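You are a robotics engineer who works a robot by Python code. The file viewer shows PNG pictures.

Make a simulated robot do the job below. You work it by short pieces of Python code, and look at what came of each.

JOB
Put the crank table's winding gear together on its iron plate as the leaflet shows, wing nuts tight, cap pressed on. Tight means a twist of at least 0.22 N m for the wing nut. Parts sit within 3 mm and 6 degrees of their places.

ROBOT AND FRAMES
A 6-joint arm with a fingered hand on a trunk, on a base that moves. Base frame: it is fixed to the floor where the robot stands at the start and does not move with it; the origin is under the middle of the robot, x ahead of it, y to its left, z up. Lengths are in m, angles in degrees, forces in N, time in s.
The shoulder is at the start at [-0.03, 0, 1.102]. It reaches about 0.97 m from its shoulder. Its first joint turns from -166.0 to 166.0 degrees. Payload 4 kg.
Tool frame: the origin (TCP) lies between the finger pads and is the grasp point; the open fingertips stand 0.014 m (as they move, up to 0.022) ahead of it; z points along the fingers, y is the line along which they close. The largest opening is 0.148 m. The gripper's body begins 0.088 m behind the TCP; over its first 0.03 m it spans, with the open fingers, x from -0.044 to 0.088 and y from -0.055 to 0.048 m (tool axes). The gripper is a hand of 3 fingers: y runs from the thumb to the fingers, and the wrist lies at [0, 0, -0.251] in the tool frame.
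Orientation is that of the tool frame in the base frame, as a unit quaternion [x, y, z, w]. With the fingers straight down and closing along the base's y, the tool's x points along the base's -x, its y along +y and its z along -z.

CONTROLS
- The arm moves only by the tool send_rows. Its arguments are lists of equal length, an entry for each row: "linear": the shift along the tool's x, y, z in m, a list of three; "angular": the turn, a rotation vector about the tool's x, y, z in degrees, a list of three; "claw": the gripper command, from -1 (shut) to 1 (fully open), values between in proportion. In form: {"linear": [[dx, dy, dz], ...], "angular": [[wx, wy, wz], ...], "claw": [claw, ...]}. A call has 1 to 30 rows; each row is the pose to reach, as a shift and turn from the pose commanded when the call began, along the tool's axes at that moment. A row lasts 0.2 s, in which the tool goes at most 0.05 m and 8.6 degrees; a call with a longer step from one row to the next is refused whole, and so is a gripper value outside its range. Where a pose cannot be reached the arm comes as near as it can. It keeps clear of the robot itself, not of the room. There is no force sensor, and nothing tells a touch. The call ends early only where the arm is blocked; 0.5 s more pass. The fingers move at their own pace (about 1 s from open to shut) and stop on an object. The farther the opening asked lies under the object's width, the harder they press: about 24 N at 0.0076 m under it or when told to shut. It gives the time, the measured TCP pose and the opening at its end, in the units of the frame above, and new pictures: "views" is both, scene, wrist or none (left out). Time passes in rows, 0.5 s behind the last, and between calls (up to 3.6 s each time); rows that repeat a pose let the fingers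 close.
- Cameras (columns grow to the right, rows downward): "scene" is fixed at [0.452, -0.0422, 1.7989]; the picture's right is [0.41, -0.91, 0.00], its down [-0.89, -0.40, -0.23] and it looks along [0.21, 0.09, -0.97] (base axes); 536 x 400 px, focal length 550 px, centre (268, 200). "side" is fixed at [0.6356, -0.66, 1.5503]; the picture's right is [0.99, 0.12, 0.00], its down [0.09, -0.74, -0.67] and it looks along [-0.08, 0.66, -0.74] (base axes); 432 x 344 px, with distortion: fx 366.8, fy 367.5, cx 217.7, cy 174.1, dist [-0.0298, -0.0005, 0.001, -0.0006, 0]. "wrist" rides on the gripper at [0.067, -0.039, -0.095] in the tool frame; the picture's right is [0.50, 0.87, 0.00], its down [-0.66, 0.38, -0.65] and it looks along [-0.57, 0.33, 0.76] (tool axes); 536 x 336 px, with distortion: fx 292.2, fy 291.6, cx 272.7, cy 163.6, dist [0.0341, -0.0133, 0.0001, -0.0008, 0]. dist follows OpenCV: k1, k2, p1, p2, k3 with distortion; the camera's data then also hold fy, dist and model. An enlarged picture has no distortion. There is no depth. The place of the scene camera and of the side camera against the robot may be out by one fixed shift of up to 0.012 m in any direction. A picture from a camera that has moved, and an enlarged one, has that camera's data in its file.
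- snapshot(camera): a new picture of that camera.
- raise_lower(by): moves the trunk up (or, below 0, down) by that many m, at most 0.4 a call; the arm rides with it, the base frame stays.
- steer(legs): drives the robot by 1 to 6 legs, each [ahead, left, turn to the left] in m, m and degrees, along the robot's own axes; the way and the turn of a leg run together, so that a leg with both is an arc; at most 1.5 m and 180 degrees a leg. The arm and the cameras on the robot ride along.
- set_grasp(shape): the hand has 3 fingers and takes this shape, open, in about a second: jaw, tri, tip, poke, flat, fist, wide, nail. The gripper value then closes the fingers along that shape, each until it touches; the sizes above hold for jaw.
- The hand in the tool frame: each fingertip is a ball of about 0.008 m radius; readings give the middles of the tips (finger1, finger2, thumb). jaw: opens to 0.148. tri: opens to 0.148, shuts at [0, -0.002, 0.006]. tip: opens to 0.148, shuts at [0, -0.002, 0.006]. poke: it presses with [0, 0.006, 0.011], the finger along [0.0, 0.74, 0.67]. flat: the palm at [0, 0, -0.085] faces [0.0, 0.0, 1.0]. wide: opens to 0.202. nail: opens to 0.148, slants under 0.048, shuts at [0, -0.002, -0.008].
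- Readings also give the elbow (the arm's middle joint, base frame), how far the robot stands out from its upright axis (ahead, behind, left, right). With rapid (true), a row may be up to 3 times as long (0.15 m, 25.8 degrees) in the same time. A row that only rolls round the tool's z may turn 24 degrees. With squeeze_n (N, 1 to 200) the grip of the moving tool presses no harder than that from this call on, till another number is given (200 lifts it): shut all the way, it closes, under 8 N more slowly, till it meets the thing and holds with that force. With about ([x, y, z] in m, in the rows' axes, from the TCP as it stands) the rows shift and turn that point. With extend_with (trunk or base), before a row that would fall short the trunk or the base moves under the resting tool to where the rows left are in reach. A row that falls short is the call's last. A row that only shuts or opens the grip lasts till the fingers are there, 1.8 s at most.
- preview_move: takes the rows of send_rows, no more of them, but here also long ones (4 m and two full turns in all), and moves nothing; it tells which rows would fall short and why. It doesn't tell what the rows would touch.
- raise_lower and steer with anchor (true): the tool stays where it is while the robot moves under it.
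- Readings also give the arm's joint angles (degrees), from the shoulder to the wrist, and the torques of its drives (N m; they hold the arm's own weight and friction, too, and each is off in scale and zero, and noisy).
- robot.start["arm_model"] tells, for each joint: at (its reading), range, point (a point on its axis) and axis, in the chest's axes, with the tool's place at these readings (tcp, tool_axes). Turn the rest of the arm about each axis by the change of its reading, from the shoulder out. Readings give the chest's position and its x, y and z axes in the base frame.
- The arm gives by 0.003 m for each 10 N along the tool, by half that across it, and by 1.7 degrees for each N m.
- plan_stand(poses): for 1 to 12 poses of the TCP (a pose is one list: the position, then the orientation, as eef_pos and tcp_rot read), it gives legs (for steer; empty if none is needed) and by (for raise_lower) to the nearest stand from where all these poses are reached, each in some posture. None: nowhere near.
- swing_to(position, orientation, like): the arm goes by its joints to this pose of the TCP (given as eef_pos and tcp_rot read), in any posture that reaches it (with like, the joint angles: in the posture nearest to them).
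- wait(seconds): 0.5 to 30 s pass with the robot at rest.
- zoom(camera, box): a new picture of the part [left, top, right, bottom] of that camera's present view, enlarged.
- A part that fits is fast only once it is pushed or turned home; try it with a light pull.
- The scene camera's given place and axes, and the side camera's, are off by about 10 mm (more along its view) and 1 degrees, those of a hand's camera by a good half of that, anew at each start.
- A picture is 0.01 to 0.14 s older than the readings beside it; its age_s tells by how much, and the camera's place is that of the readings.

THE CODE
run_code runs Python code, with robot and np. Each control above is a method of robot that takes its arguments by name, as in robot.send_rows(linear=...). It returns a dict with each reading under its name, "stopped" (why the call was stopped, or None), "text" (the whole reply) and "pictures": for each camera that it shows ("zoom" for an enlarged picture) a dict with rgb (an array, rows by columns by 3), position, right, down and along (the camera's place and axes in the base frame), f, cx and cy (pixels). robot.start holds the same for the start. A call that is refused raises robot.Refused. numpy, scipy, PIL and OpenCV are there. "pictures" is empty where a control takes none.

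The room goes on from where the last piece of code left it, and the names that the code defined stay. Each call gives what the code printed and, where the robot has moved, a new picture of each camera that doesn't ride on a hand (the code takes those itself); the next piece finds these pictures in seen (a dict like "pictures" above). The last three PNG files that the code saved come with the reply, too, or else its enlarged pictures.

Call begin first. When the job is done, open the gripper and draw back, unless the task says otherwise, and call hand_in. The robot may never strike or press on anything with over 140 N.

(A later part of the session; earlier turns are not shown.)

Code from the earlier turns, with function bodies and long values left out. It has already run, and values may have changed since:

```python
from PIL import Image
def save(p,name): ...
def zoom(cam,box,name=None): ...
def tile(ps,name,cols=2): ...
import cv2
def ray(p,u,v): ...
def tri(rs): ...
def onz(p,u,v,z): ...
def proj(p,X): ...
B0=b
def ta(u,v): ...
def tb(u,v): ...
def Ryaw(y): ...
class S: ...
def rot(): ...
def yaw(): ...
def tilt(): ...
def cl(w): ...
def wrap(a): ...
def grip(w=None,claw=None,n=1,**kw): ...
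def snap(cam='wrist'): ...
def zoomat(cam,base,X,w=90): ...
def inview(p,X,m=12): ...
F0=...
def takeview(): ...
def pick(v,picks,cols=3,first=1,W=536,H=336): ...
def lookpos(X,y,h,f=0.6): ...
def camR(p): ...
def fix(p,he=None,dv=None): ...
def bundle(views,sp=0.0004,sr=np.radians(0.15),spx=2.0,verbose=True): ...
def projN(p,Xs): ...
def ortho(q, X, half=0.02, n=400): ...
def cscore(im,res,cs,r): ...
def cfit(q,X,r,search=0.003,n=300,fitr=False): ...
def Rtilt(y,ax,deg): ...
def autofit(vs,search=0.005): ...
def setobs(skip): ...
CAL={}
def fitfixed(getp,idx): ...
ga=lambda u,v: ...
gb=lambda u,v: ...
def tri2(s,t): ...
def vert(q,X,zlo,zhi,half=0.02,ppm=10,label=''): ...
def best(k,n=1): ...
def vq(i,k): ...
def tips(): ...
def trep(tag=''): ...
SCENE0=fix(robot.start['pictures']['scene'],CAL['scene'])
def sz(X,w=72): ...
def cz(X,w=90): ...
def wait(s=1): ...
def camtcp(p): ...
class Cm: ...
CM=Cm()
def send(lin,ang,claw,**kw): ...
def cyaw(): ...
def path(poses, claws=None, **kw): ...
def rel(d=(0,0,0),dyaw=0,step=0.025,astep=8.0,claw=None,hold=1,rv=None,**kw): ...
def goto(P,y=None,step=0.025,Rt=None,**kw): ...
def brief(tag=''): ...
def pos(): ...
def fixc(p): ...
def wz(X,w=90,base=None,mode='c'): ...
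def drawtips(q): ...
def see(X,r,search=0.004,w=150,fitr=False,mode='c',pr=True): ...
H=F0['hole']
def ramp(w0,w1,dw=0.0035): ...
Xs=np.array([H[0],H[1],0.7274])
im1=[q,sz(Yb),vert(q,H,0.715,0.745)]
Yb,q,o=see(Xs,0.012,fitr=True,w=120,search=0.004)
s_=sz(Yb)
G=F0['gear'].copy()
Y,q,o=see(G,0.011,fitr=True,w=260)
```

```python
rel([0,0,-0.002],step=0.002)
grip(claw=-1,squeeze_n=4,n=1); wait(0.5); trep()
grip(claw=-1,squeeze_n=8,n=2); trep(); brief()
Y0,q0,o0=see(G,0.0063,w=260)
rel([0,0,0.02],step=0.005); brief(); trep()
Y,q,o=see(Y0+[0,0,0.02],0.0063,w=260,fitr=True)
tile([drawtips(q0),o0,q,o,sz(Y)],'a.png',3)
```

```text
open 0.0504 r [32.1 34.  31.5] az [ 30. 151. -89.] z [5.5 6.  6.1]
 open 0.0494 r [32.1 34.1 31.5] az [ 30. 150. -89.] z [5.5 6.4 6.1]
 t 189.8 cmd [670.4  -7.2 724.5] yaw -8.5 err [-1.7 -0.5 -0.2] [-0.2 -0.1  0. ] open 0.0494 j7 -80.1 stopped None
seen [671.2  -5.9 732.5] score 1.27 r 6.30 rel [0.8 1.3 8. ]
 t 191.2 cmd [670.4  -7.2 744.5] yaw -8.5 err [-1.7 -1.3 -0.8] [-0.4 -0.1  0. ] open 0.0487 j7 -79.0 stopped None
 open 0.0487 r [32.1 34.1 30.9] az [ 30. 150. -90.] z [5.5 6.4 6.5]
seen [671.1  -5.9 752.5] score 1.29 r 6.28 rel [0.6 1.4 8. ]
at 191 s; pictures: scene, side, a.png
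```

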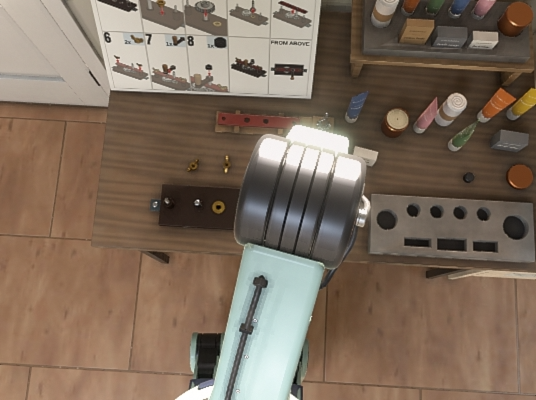

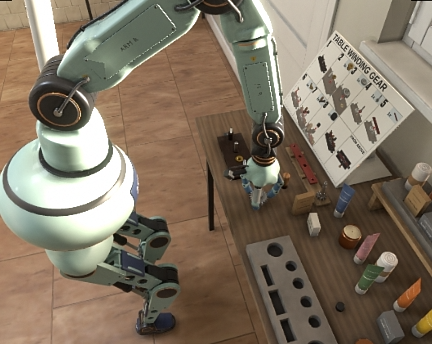

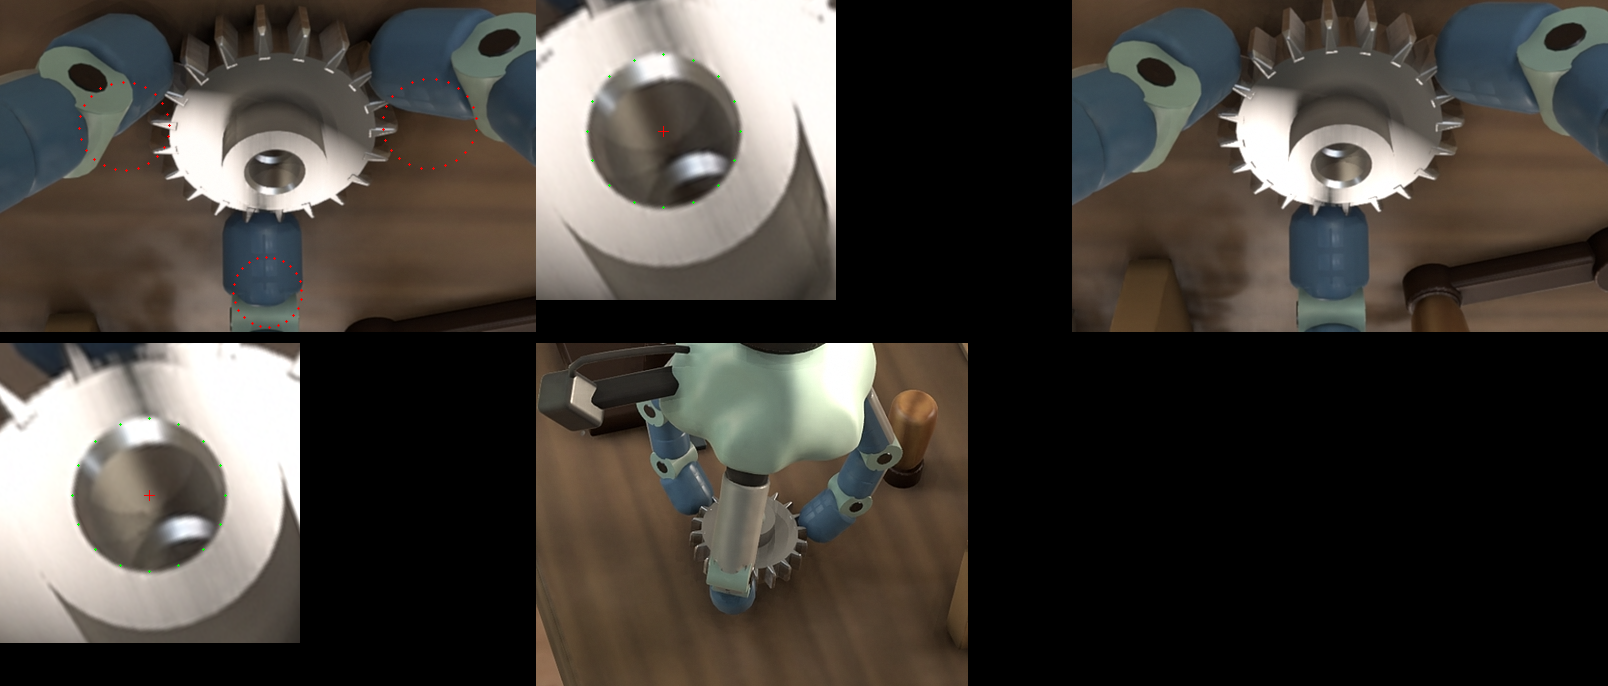

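```python
hg=Y-CM.P; A=F0['axle']
rel([0,0,0.83-CM.P[2]])
goto([A[0]-hg[0],A[1]-hg[1],0.83],-8.5); brief()
Yg,q,o=see(CM.P+hg,0.0063,w=150)
Ya,q2,o2=see(A,0.0041,w=90,search=0.002)
Yb,q3,o3=see(Xs,0.012,w=120)
tile([snap(),q2,o2,q3,o3,o],'a.png',3)
```

```text
t 195.0 cmd [589.4 179.4 830. ] yaw -8.5 err [-0.2  0.6 -1. ] [-0.4 -0.1  0. ] open 0.0482 j7 -39.2 stopped None
seen [590.2 181.7 838. ] score 1.13 r 6.30 rel [0.7 2.3 8. ]
seen [591.5 181.4 759.2] score 0.61 r 4.10 rel [  2.1   2.  -70.8]
seen [605.  145.7 727.4] score 1.84 r 12.00 rel [  15.6  -33.7 -102.6]
at 195 s; pictures: scene, side, a.png
```

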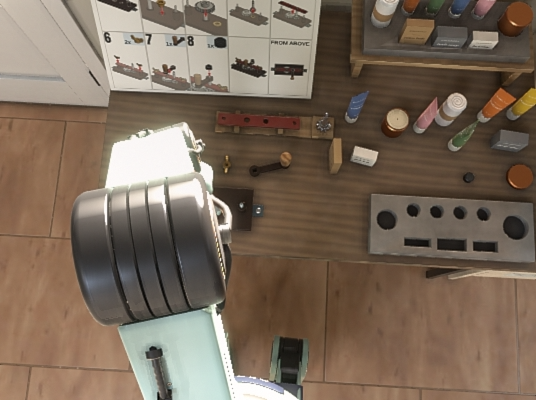

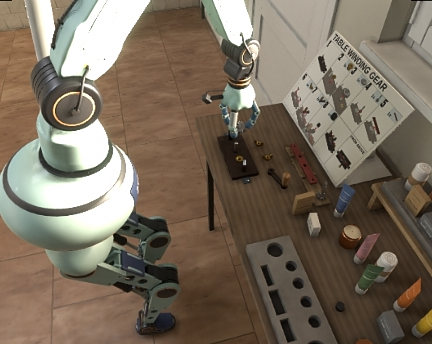

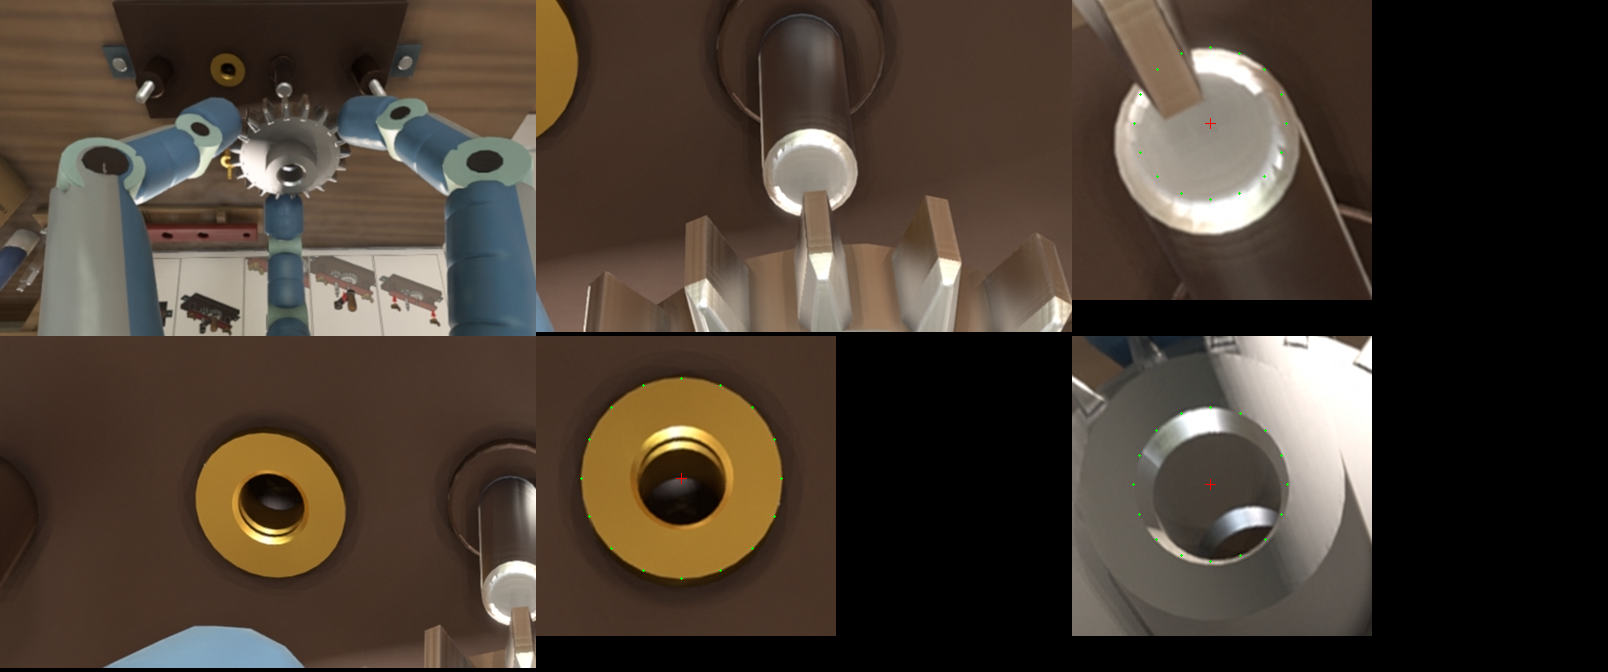

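```python
def gearpose():
    q=wz(CM.P+hg-[0,0,0.008],w=200)
    Y1,s1,o1,_=cfit(q,CM.P+hg,0.0063,0.003); Y2,s2,o2,r2=cfit(q,CM.P+hg-[0,0,0.010],0.0222,0.003,fitr=True,n=500)
    print('bore',((Y1-CM.P)*1e3).round(2),round(s1,2),'body',((Y2-CM.P)*1e3).round(2),round(s2,2),r2); return Y1,Y2,q,o2
Y1,Y2,q,o2=gearpose()
Y1o=cfit(q0,Y0,0.0063,0.003)[0]; Y2o=cfit(q0,Y0-[0,0,0.01],0.0222,0.003,fitr=True,n=500); print('on table',(Y2o[0]-Y1o)*1e3,Y2o[3])
tgt=A+(Yb-Xs); d=tgt-Y1
rel([d[0],d[1],0.777-CM.P[2]],step=0.01); brief(); trep()
Y1,Y2,q,o3=gearpose()
Yb,q3,o4=see(Xs,0.012,w=120)
Yl,q5,o5=see(F0['boltL'],0.00477,w=90);print((Yl-F0['boltL'])*1e3)
Yr,q6,o6=see(F0['boltR'],0.00477,w=90);print((Yr-F0['boltR'])*1e3)
tile([snap(),o2,o3,o4,o5,o6],'a.png',3)
```

```text
bore [0.8  2.29 7.98] 0.99 body [ 0.92  2.16 -2.02] 0.77 0.022375
on table [  0.4541   0.1494 -10.    ] 0.022225
 t 196.8 cmd [590.2 179.  777. ] yaw -8.5 err [-1.7 -0.5 -0.3] [-0.4 -0.1  0. ] open 0.0484 j7 -37.6 stopped None
 open 0.0484 r [32.5 33.5 30.9] az [ 32. 149. -90.] z [6.1 6.  6.5]
bore [0.57 2.41 7.98] 0.94 body [ 0.66  2.35 -2.02] 1.07 0.022375000000000003
seen [604.9 145.9 727.4] score 1.08 r 12.00 rel [ 14.7 -33.1 -49.6]
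seen [557.8 266.2 716.8] score 1.27 r 4.77 rel [-32.4  87.2 -60.2]
[0.681  1.5241 0.    ]
seen [634.   71.9 716.8] score 1.10 r 4.77 rel [  43.8 -107.1  -60.2]
[0.6379 1.0523 0.    ]
at 197 s; pictures: scene, side, a.png
```

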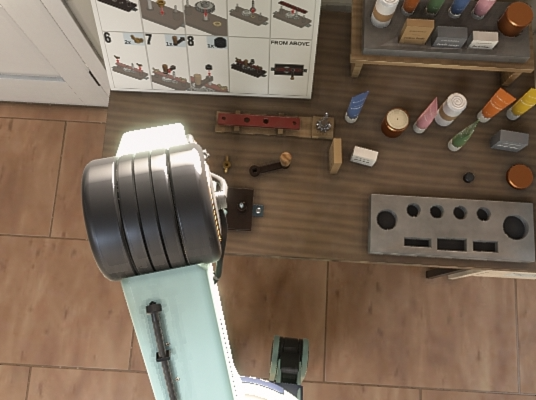

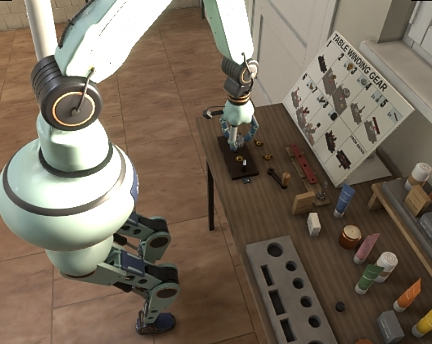

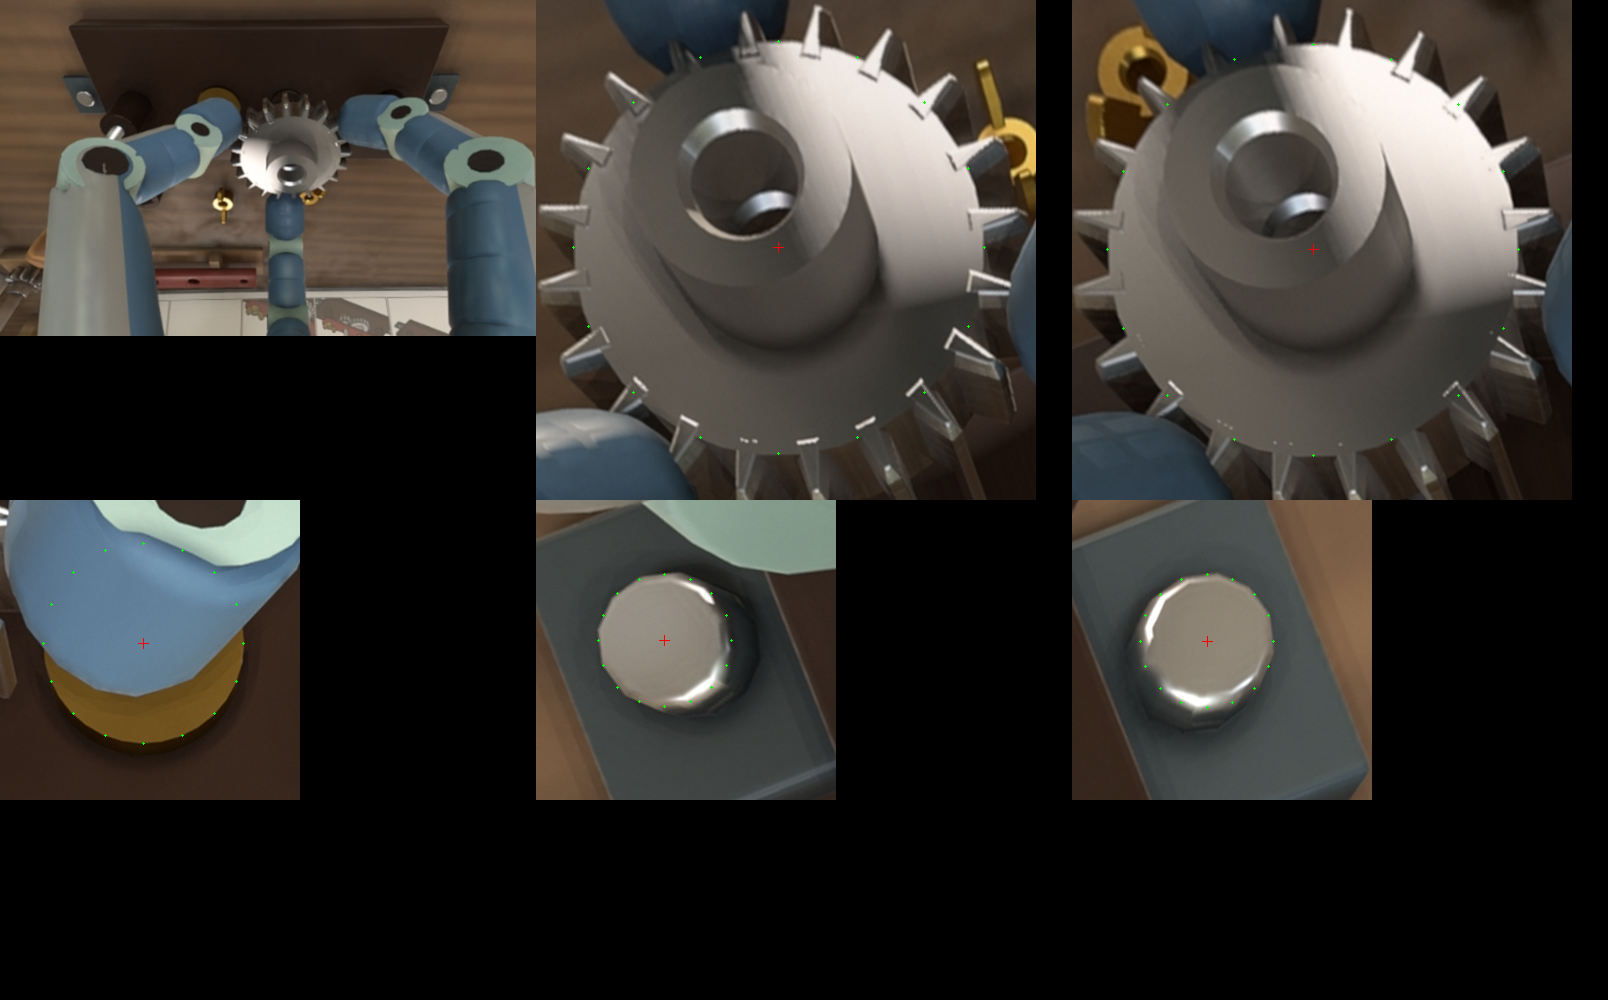

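```python
hg=Y1-CM.P
rel([0,0.0004,-0.003],step=0.002)
for dz in [0.004,0.004]:
    rel([0,0,-dz],step=0.001); brief(); trep(); Y1,Y2,q,o3=gearpose()
tile([q,sz(A)],'a.png',2)
```

```text
t 198.8 cmd [590.2 179.4 770. ] yaw -8.5 err [-0.5 -1.6 -0.3] [-0.4 -0.1  0. ] open 0.0485 j7 -37.1 stopped None
 open 0.0485 r [32.5 33.5 30.9] az [ 32. 149. -90.] z [6.1 6.  6.5]
bore [0.63 2.31 7.98] 0.95 body [ 0.69  2.19 -2.02] 1.05 0.022375000000000003
 t 199.9 cmd [590.2 179.4 766. ] yaw -8.5 err [-0.  -2.2 -1.2] [-0.4 -0.1  0.1] open 0.0484 j7 -36.9 stopped None
 open 0.0484 r [32.5 33.5 30.9] az [ 32. 149. -90.] z [6.1 6.  6.5]
bore [0.51 2.41 7.98] 0.94 body [ 0.56  2.29 -2.02] 1.07 0.022325
at 200 s; pictures: scene, side, a.png
```

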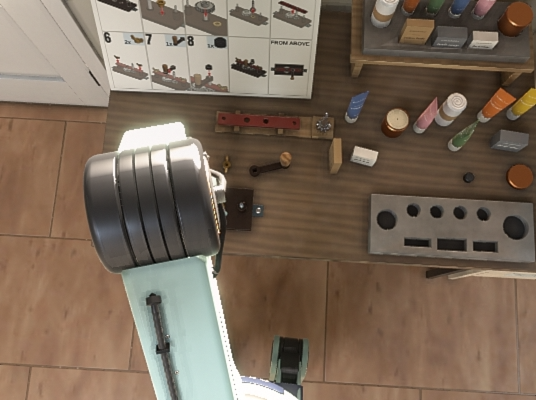

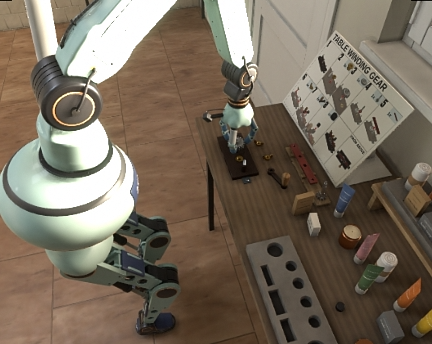

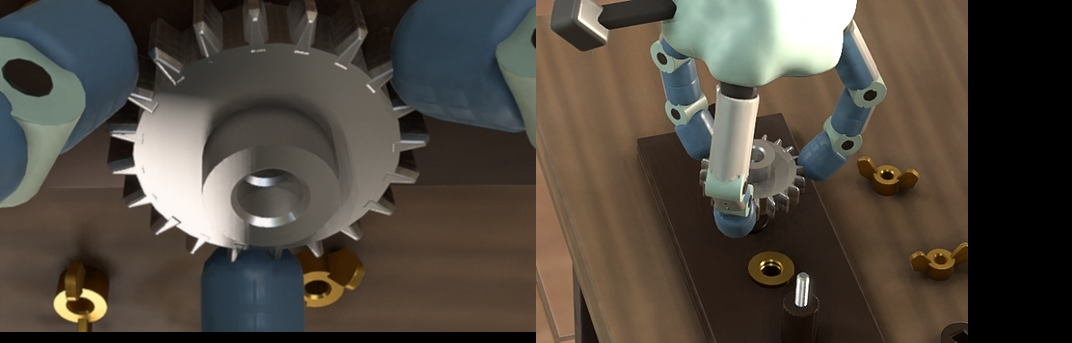

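```python
for dz in [0.010,0.010,0.0045]:
    rel([0,0,-dz],step=0.002); brief(); trep(); Y1,Y2,q,o3=gearpose()
im=[q,sz(A)]
if np.linalg.norm((Y1-CM.P-hg)[:2])<0.001:
    ramp(0.048,0.064); wait(0.5); rel([0,0,0.06],step=0.01); brief()
    Xg=np.array([A[0],A[1],0.7494])
    Yg,q,o=see(Xg,0.011,fitr=True,w=200); Yb,q3,o4=see(F0['boltL'],0.00477,w=90); print((Yg-Xg)*1e3,(Yb-F0['boltL'])*1e3)
    im+=[q,sz(A),vert(q,A,0.72,0.765,0.03,ppm=7)]
tile(im,'a.png',3)
```

```text
t 201.3 cmd [590.2 179.4 756. ] yaw -8.5 err [-0.1  0.1 -0.9] [-0.4 -0.1  0. ] open 0.0489 j7 -36.4 stopped None
 open 0.0489 r [32.5 33.4 30.9] az [ 32. 149. -90.] z [6.1 4.4 6.5]
bore [0.17 2.28 7.98] 0.9 body [ 0.19  2.23 -2.02] 1.08 0.0224
 t 202.6 cmd [590.2 179.4 746. ] yaw -8.5 err [-0.6 -0.2 -1.1] [-0.4 -0.1  0. ] open 0.049 j7 -35.6 stopped None
 open 0.049 r [32.4 33.5 30.9] az [ 32. 149. -90.] z [6.5 4.9 6.5]
bore [0.41 1.91 7.98] 0.86 body [ 0.39  1.84 -2.02] 1.05 0.022375000000000003
 t 203.5 cmd [590.2 179.4 741.5] yaw -8.5 err [-0.8  0.1  1. ] [-0.4 -0.1  0. ] open 0.0488 j7 -35.5 stopped None
 open 0.0488 r [32.6 33.9 30.9] az [ 31. 149. -90.] z [6.  5.2 6.5]
bore [0.27 2.28 7.98] 0.96 body [ 0.37  2.19 -2.02] 1.04 0.0224
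 t 207.4 cmd [590.2 179.4 801.5] yaw -8.5 err [-1.7 -0.3 -0.9] [-0.2 -0.1  0.1] open 0.0644 j7 -38.5 stopped None
seen [591.6 181.8 749.4] score 0.70 r 11.03 rel [  1.4   2.4 -52.1]
seen [558.4 265.5 716.8] score 1.24 r 4.77 rel [-31.8  86.1 -84.7]
[1.5547 1.044  0.    ] [1.2287 0.8287 0.    ]
at 207 s; pictures: scene, side, a.png
```

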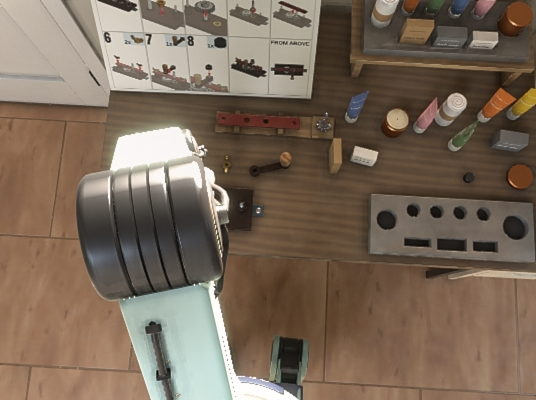

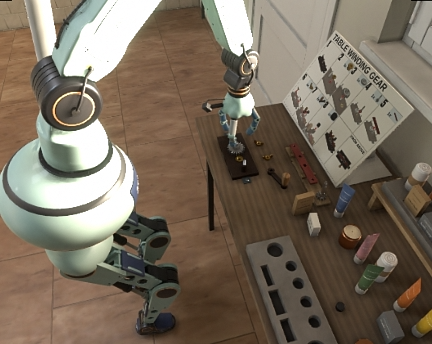

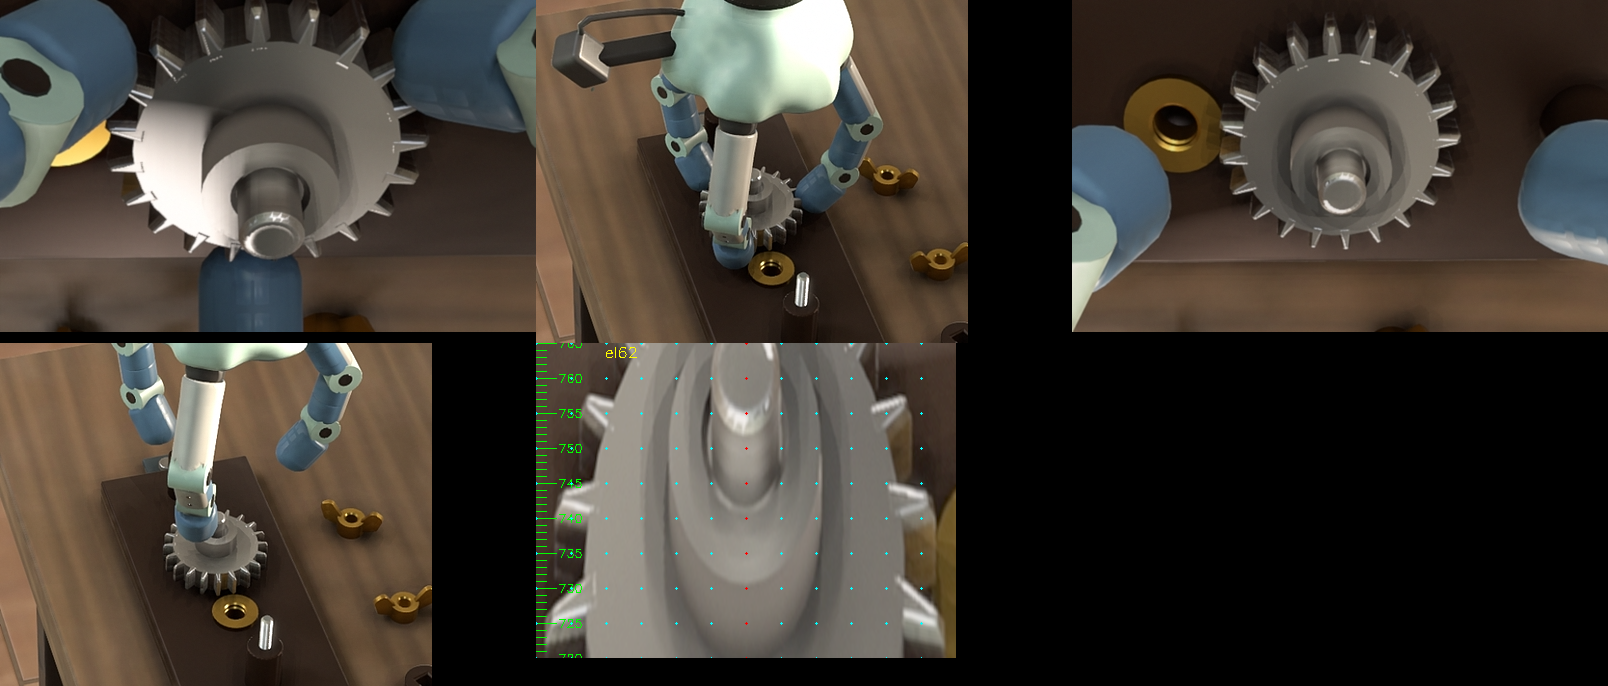

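```python
rel([0,0,0.06]); grip(0.06)
PN=np.array([0.8468,0.0229,0.7943])
goto([0.78,0.0,0.88],-8.5); brief()
b1=fix(snap()); q1=wz(PN-[0,0,0.03],w=130,mode='r')
goto([0.79,0.09,0.86],-68.5); brief()
b2=fix(snap()); q2=wz(PN-[0,0,0.03],w=130,mode='r')
tile([b1,q1,b2,q2],'a.png',2)
tile([vert(q1,PN,0.71,0.80,0.025),vert(q2,PN,0.71,0.80,0.025)],'b.png',2)
```

```text
t 212.3 cmd [780.  -0. 880.] yaw -8.5 err [-1.8 -0.1  0.7] [-0.2 -0.1  0. ] open 0.0604 j7 -76.1 stopped None
 t 214.3 cmd [790.  90. 860.] yaw -68.5 err [-1.2 -1.3  0.9] [-0.3  0.  -0.3] open 0.0604 j7 -5.1 stopped None
at 214 s; pictures: scene, side, a.png, b.png
```

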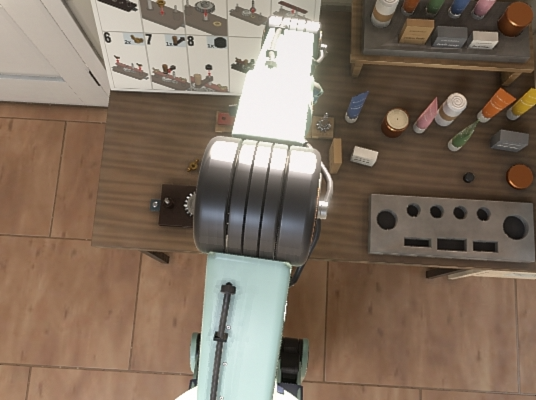

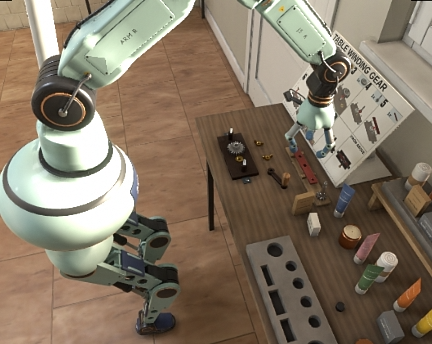

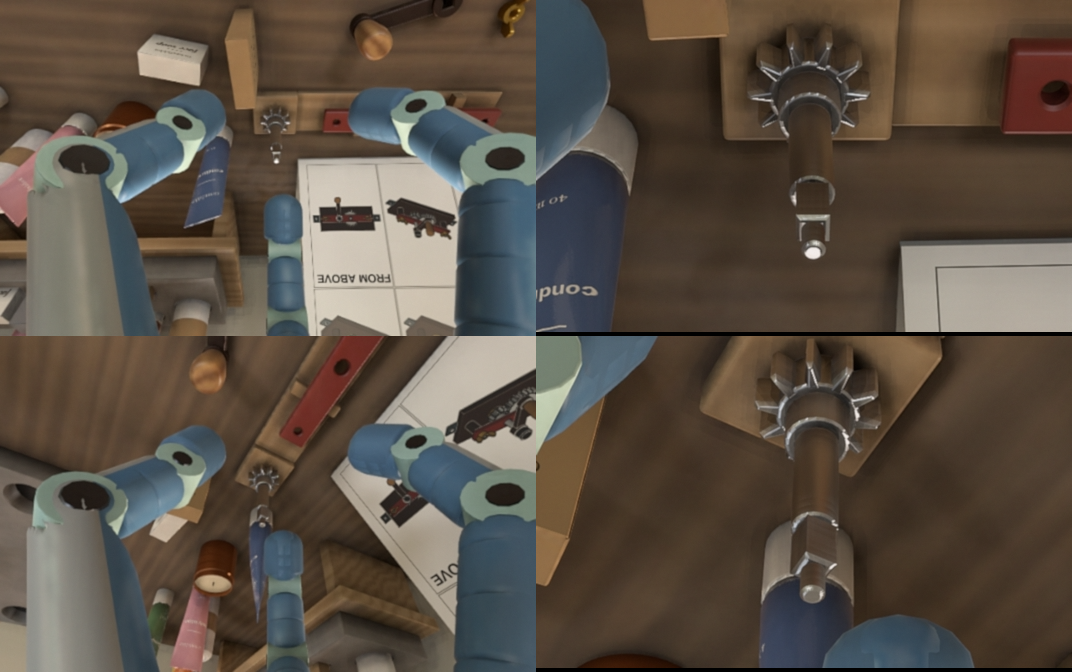

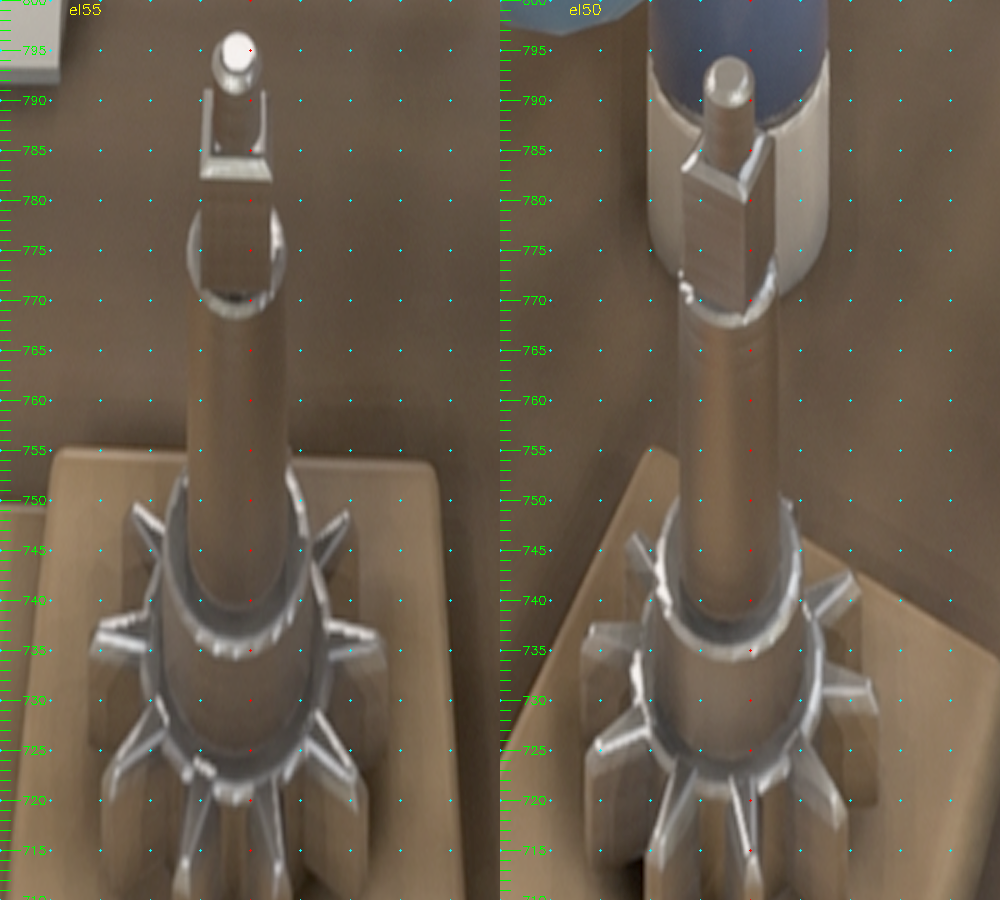

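```python
X,e=tri([ray(q1,278,252),ray(q2,276,257)]); print('pin top',X,e); PN=X
print('box',tri2((946,631),(600,501)),tri2((990,631),(609,520)))
print('leaflet corner',tri([ray(b1,298,159),ray(b2,331,473-336)]))
print('tube top',tri([ray(b1,215,226),ray(fix(B0[4],CAL['side']),787-432,451-343)]),tri([ray(b1,184,228),ray(fix(B0[4],CAL['side']),852-432,497-343)]))
print('leaflet pt FROM',tri([ray(b1,374,290),ray(b2,497,602-336)]) )
tile([vert(q1,PN,0.715,0.80,0.025),vert(q2,PN,0.715,0.80,0.025),vert(fix(B0[4],CAL['side']),PN,0.715,0.80,0.025)],'b.png',3)
```

```text
pin top [0.8478 0.025  0.7925] [0.00010975944240239983, 0.00010975944240253941]
box (array([ 0.8111, -0.0089,  0.7866]), [0.0009077848666419864, 0.0009077848666419969]) (array([ 0.8146, -0.0221,  0.7904]), [0.00012355878618222136, 0.0001235587861820819])
leaflet corner (array([0.8974, 0.074 , 0.7112]), [0.000643075862084665, 0.0006430758620848821])
tube top (array([ 0.8816, -0.013 ,  0.8412]), [0.003161049813677976, 0.0031610498136778594]) (array([ 0.9071, -0.0319,  0.8331]), [0.0002800546519858407, 0.0002800546519856672])
leaflet pt FROM (array([0.9062, 0.1373, 0.8655]), [0.009062120313572467, 0.009062120313572904])
at 214 s; pictures: b.png
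```

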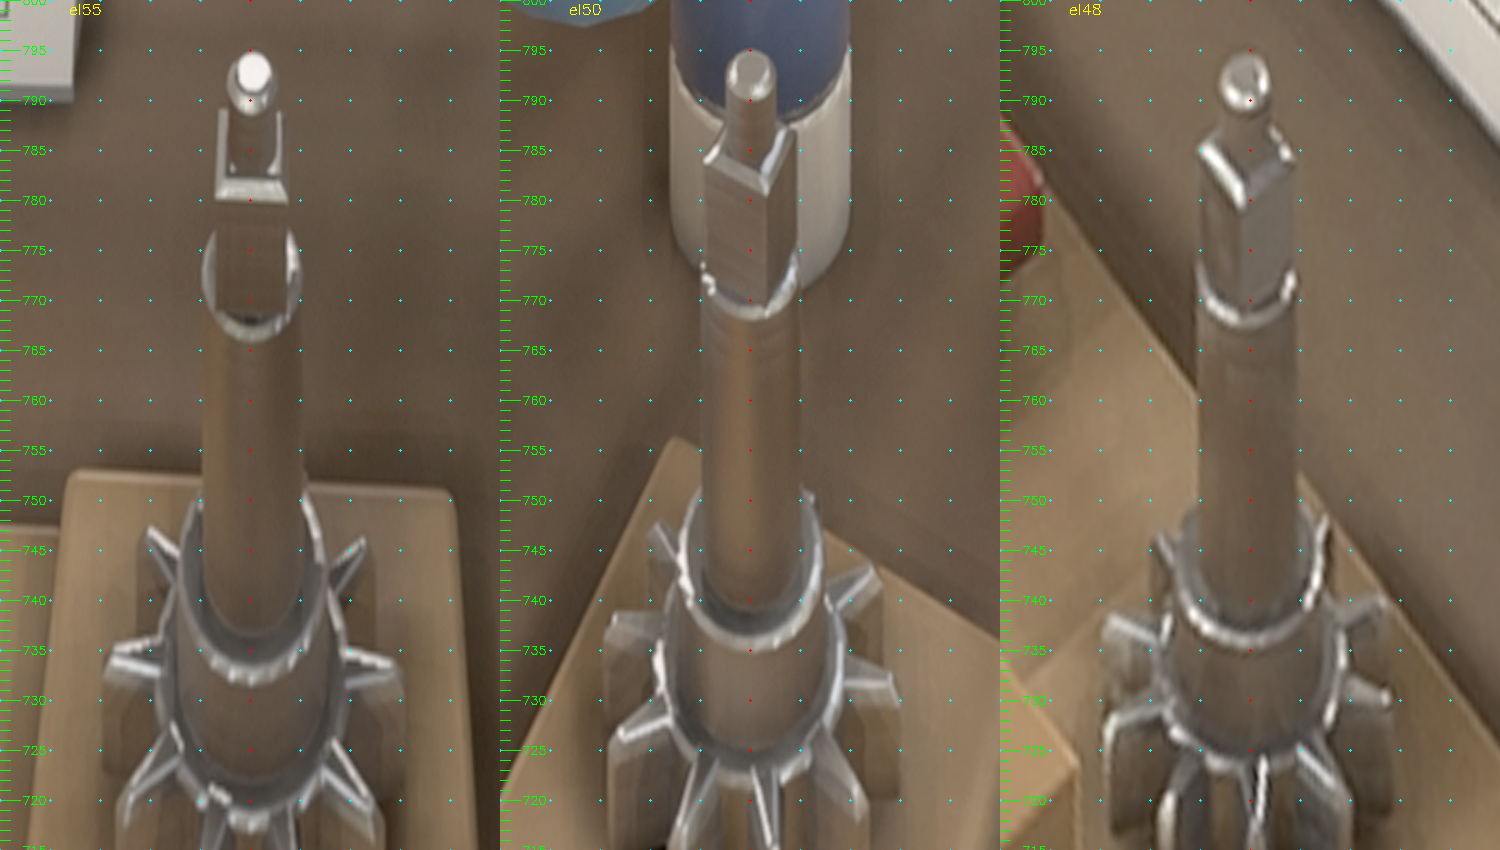

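```python
rel([0,0,0.02]); ramp(0.06,0.028)
goto([PN[0],PN[1],0.88],0); goto([PN[0],PN[1],0.825],0,step=0.015); brief(); trep()
PN[2]=0.793
Y,q,o=see(PN,0.0017,w=90,search=0.003,fitr=True)
tile([snap(),q,o,sz(PN,w=110)],'a.png',2)
```

```text
t 221.7 cmd [847.8  25.  825. ] yaw 0.0 err [ 0.7 -0.6 -0.2] [ 0.   0.  -0.2] open 0.0267 j7 -82.3 stopped None
 open 0.0267 r [21.7 22.1 22.1] az [ 30. 152. -89.] z [6.2 6.5 6.2]
seen [847.7  25.8 793. ] score 0.84 r 1.70 rel [ -0.1   0.8 -32. ]
at 222 s; pictures: scene, side, a.png
```

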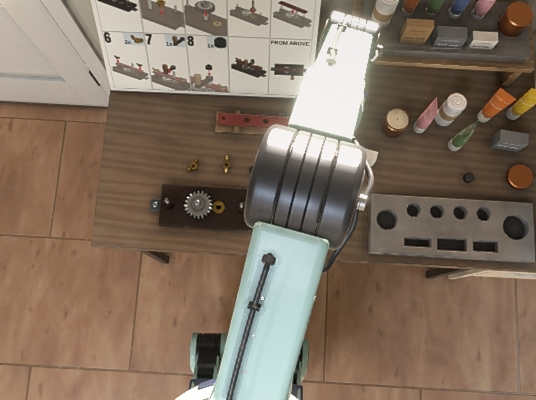

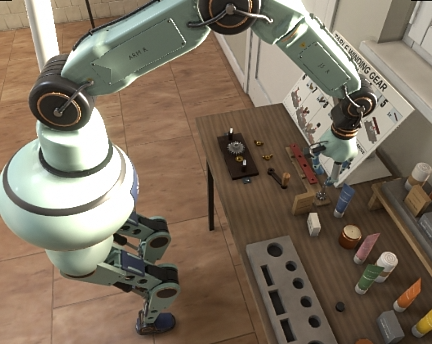

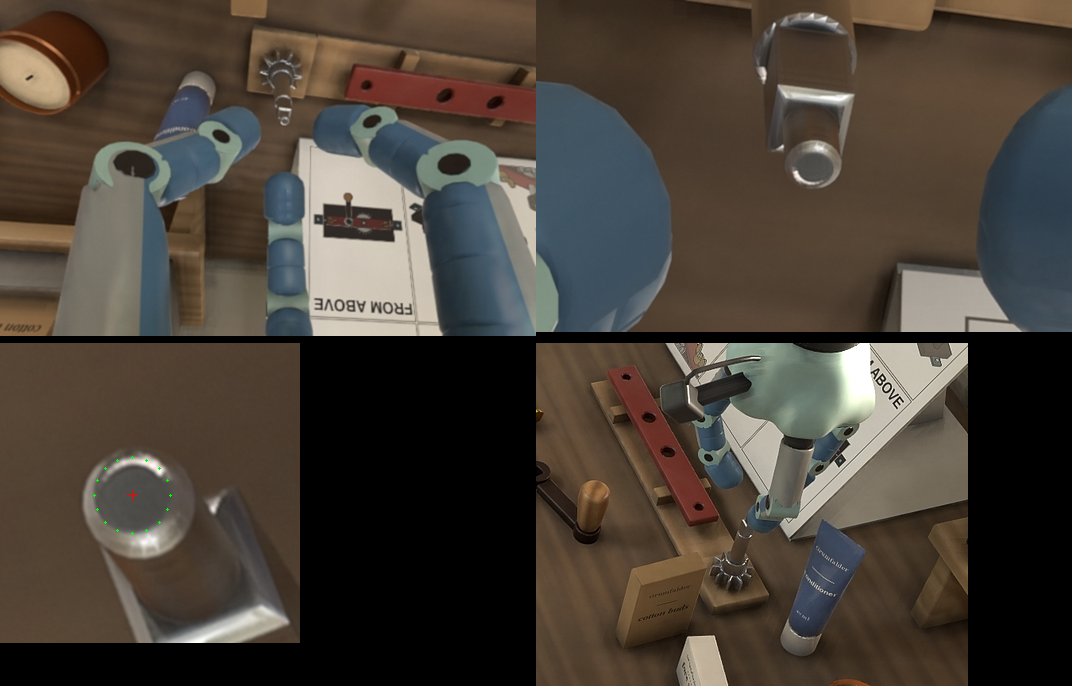

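```python
S4=fix(B0[4],CAL['side'])
im=cv2.resize(robot.start['pictures']['scene']['rgb'][80:140,330:390],(600,600),interpolation=cv2.INTER_CUBIC); Image.fromarray(im).save('a.png')
for s_,t_ in [((351.5,95),(787-432,451-343)),((368.5,91),(852-432,497-343))]:
    X,e=tri([ray(SCENE0,*s_),ray(S4,*t_)]); d=X-PN; print(X,e,np.linalg.norm(d[:2]),np.degrees(np.arctan2(d[1],d[0]))%360)
```

```text
[ 0.8854 -0.0065  0.8306] [0.0020284142974043183, 0.002028414297404359] 0.04900618768897513 320.1001109827438
[ 0.907  -0.0323  0.8333] [0.0001748370766551806, 0.00017483707665507262] 0.082396058514228 315.9828004781256
at 222 s; pictures: a.png
```

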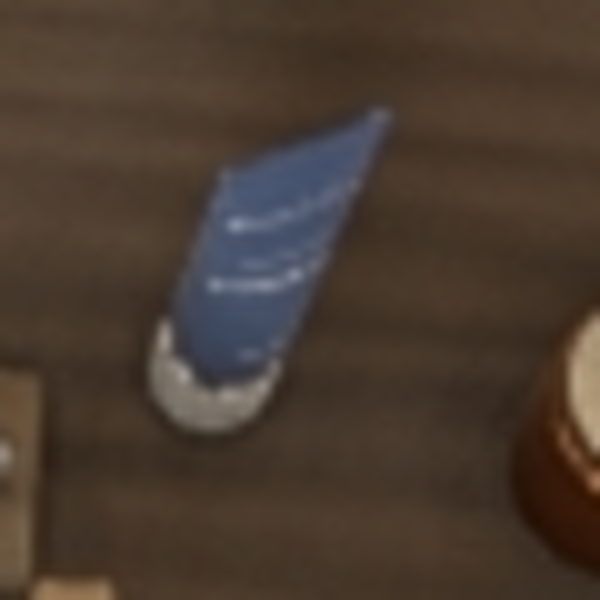

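```python
goto([Y[0],Y[1],0.770],0,step=0.008); brief(); trep()
Y0,q0,o0=see(PN,0.0016,w=120,search=0.003)
b0=snap(); s0=sz(PN,w=110)
grip(claw=-1,squeeze_n=4,n=1); wait(0.5); trep()
grip(claw=-1,squeeze_n=10,n=2); trep(); brief()
Y1,q1,o1=see(PN,0.0016,w=120,search=0.004)
tile([b0,s0,o0,snap(),sz(PN,w=110),o1],'a.png',3)
```

```text
t 223.5 cmd [847.7  25.8 770. ] yaw 0.0 err [-0.1 -1.7 -0.1] [ 0.  -0.1 -0.2] open 0.0267 j7 -82.3 stopped None
 open 0.0267 r [21.7 22.1 22.1] az [ 30. 152. -89.] z [6.2 6.5 6.2]
seen [848.5  24.9 793. ] score 0.97 r 1.60 rel [ 0.8 -0.9 23. ]
 open 0.0067 r [12.2 11.5  8.9] az [ 31. 151. -89.] z [4.8 6.6 4.6]
 open 0.005 r [12.8 10.7  8.3] az [ 31. 152. -92.] z [5.8 5.8 4.9]
 t 225.9 cmd [847.7  25.8 770. ] yaw 0.0 err [-0.1 -1.8 -0.2] [ 0.  -0.1 -0.2] open 0.005 j7 -82.3 stopped None
seen [844.1  23.2 793. ] score 0.54 r 1.60 rel [-3.5 -2.6 23. ]
at 226 s; pictures: scene, side, a.png
```

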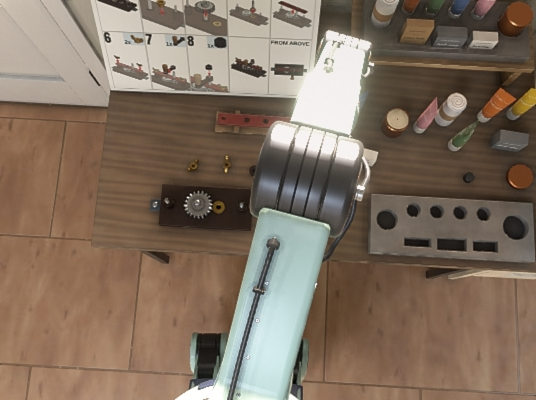

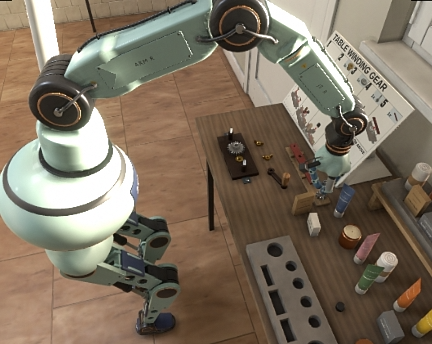

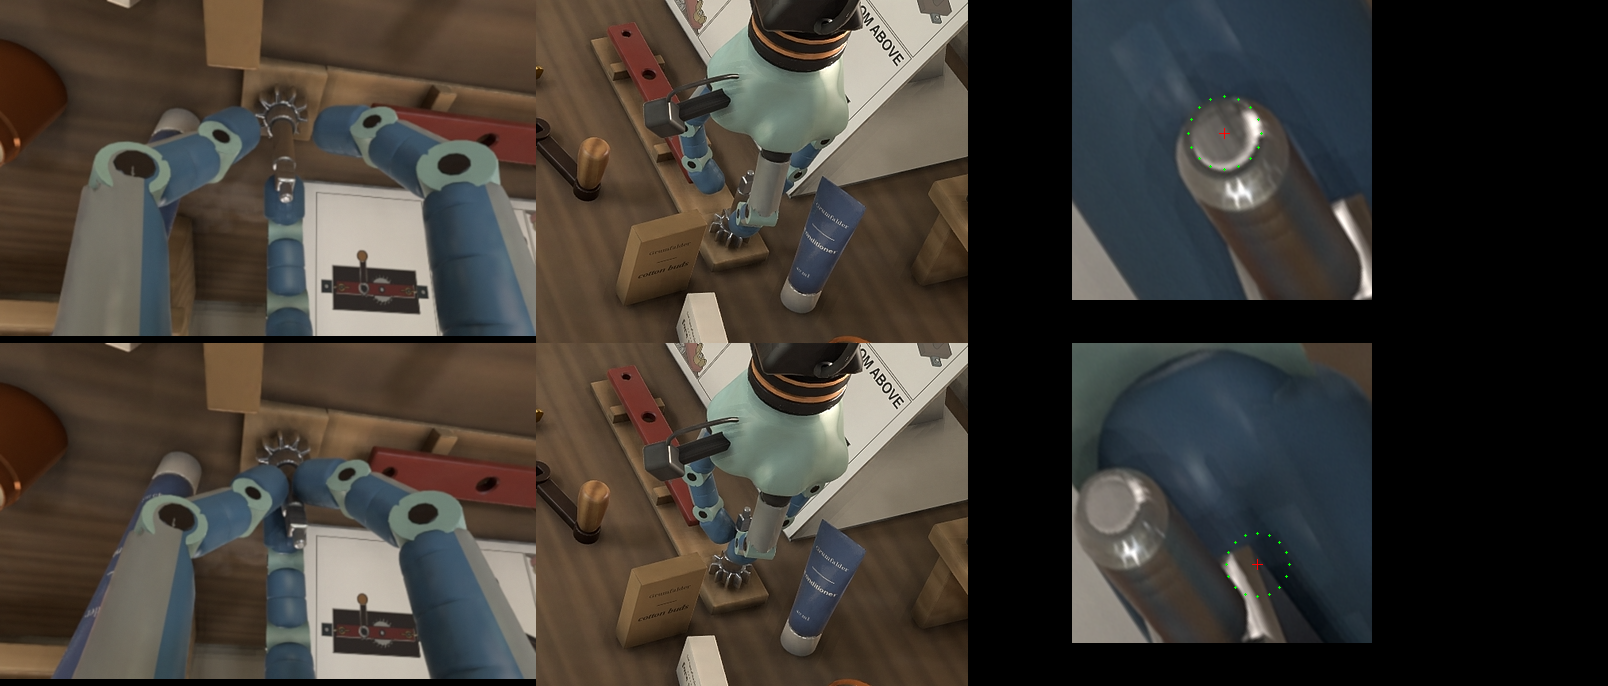

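```python
Ytop=Y0.copy()
Y1,q1,o1=see(Ytop+[-0.001,0.005,0],0.0016,w=120,search=0.002); ims=[o1]
for i in range(2):
    e=Ytop-Y1; print('err',e*1e3)
    if np.linalg.norm(e)<0.0006: break
    rel(e*0.58,step=0.001); trep()
    Y1,q1,o1=see(Ytop,0.0016,w=120,search=0.003); ims.append(o1)
print((Ytop-Y1)*1e3)
tile(ims+[wz(PN-[0,0,0.03],w=200),sz(PN-[0,0,0.03])],'a.png',3)
```

```text
seen [847.3  30.7 793. ] score 0.71 r 1.60 rel [-0.3  4.9 23. ]
err [ 1.1632 -5.8149  0.    ]
 open 0.005 r [12.8 10.7  8.3] az [ 31. 152. -92.] z [5.8 5.8 4.9]
seen [848.9  25.8 793. ] score 1.00 r 1.60 rel [ 0.6  3.4 23. ]
err [-0.3912 -0.9     0.    ]
 open 0.005 r [12.8 10.7  8.3] az [ 31. 152. -92.] z [5.8 5.8 4.9]
seen [848.1  25.2 793. ] score 0.94 r 1.60 rel [-0.1  3.3 23. ]
[ 0.4472 -0.3352  0.    ]
at 228 s; pictures: scene, side, a.png
```

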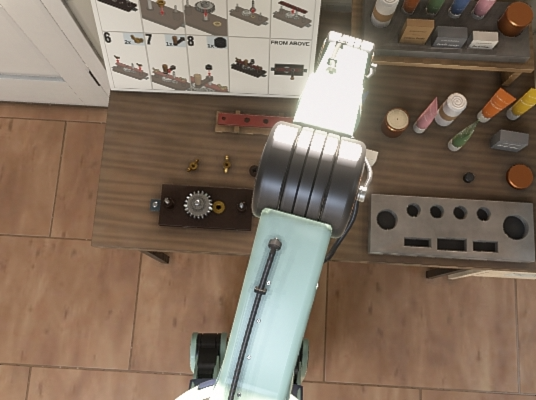

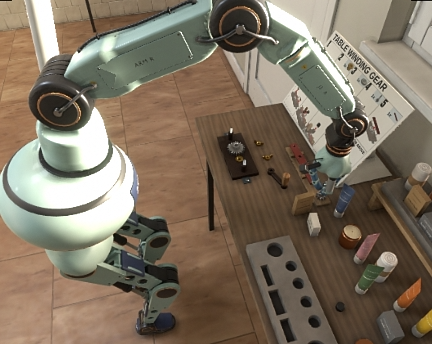

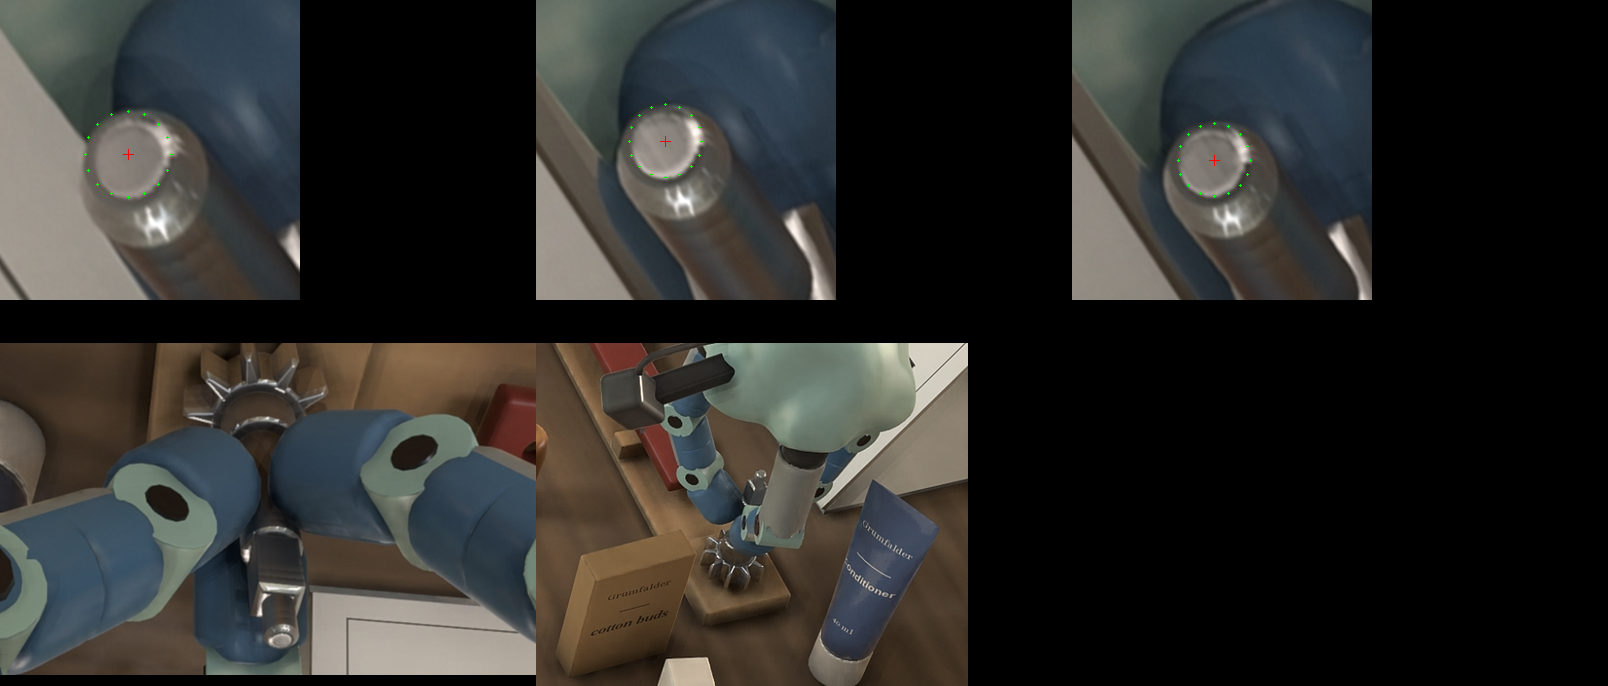

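```python
hp=Y1-CM.P
rel([0,0,0.02],step=0.003); brief(); trep()
Y2,q,o=see(CM.P+hp,0.0016,w=120,search=0.003)
rel([0,0,0.02],step=0.01); brief(); trep()
Y2,q,o=see(CM.P+hp,0.0016,w=120,search=0.003)
q=wz(Y2-[0,0,0.035],w=200); s_=sz(Y2-[0,0,0.04])
tile([o,q,s_],'a.png',3)
tile([vert(q,Y2,Y2[2]-0.095,Y2[2]+0.005,0.025,ppm=8),vert(s_,Y2,Y2[2]-0.095,Y2[2]+0.005,0.025,ppm=8)],'b.png',2)
```

```text
t 229.5 cmd [848.1  21.9 790. ] yaw 0.0 err [-2.1  0.2 -0.2] [ 0.  -0.1 -0.2] open 0.0047 j7 -82.7 stopped None
 open 0.0047 r [12.  10.7  8.3] az [ 32. 152. -92.] z [4.7 5.8 4.9]
seen [848.1  26.3 813. ] score 0.88 r 1.60 rel [ 0.   4.5 23. ]
 t 230.4 cmd [848.1  21.9 810. ] yaw 0.0 err [-1.1 -0.9  0.4] [ 0.  -0.1 -0.2] open 0.0047 j7 -82.6 stopped None
 open 0.0047 r [12.  10.7  8.3] az [ 32. 152. -92.] z [4.7 5.8 4.9]
seen [848.1  26.4 833. ] score 0.89 r 1.60 rel [ 0.   4.5 23. ]
at 230 s; pictures: scene, side, a.png, b.png
```

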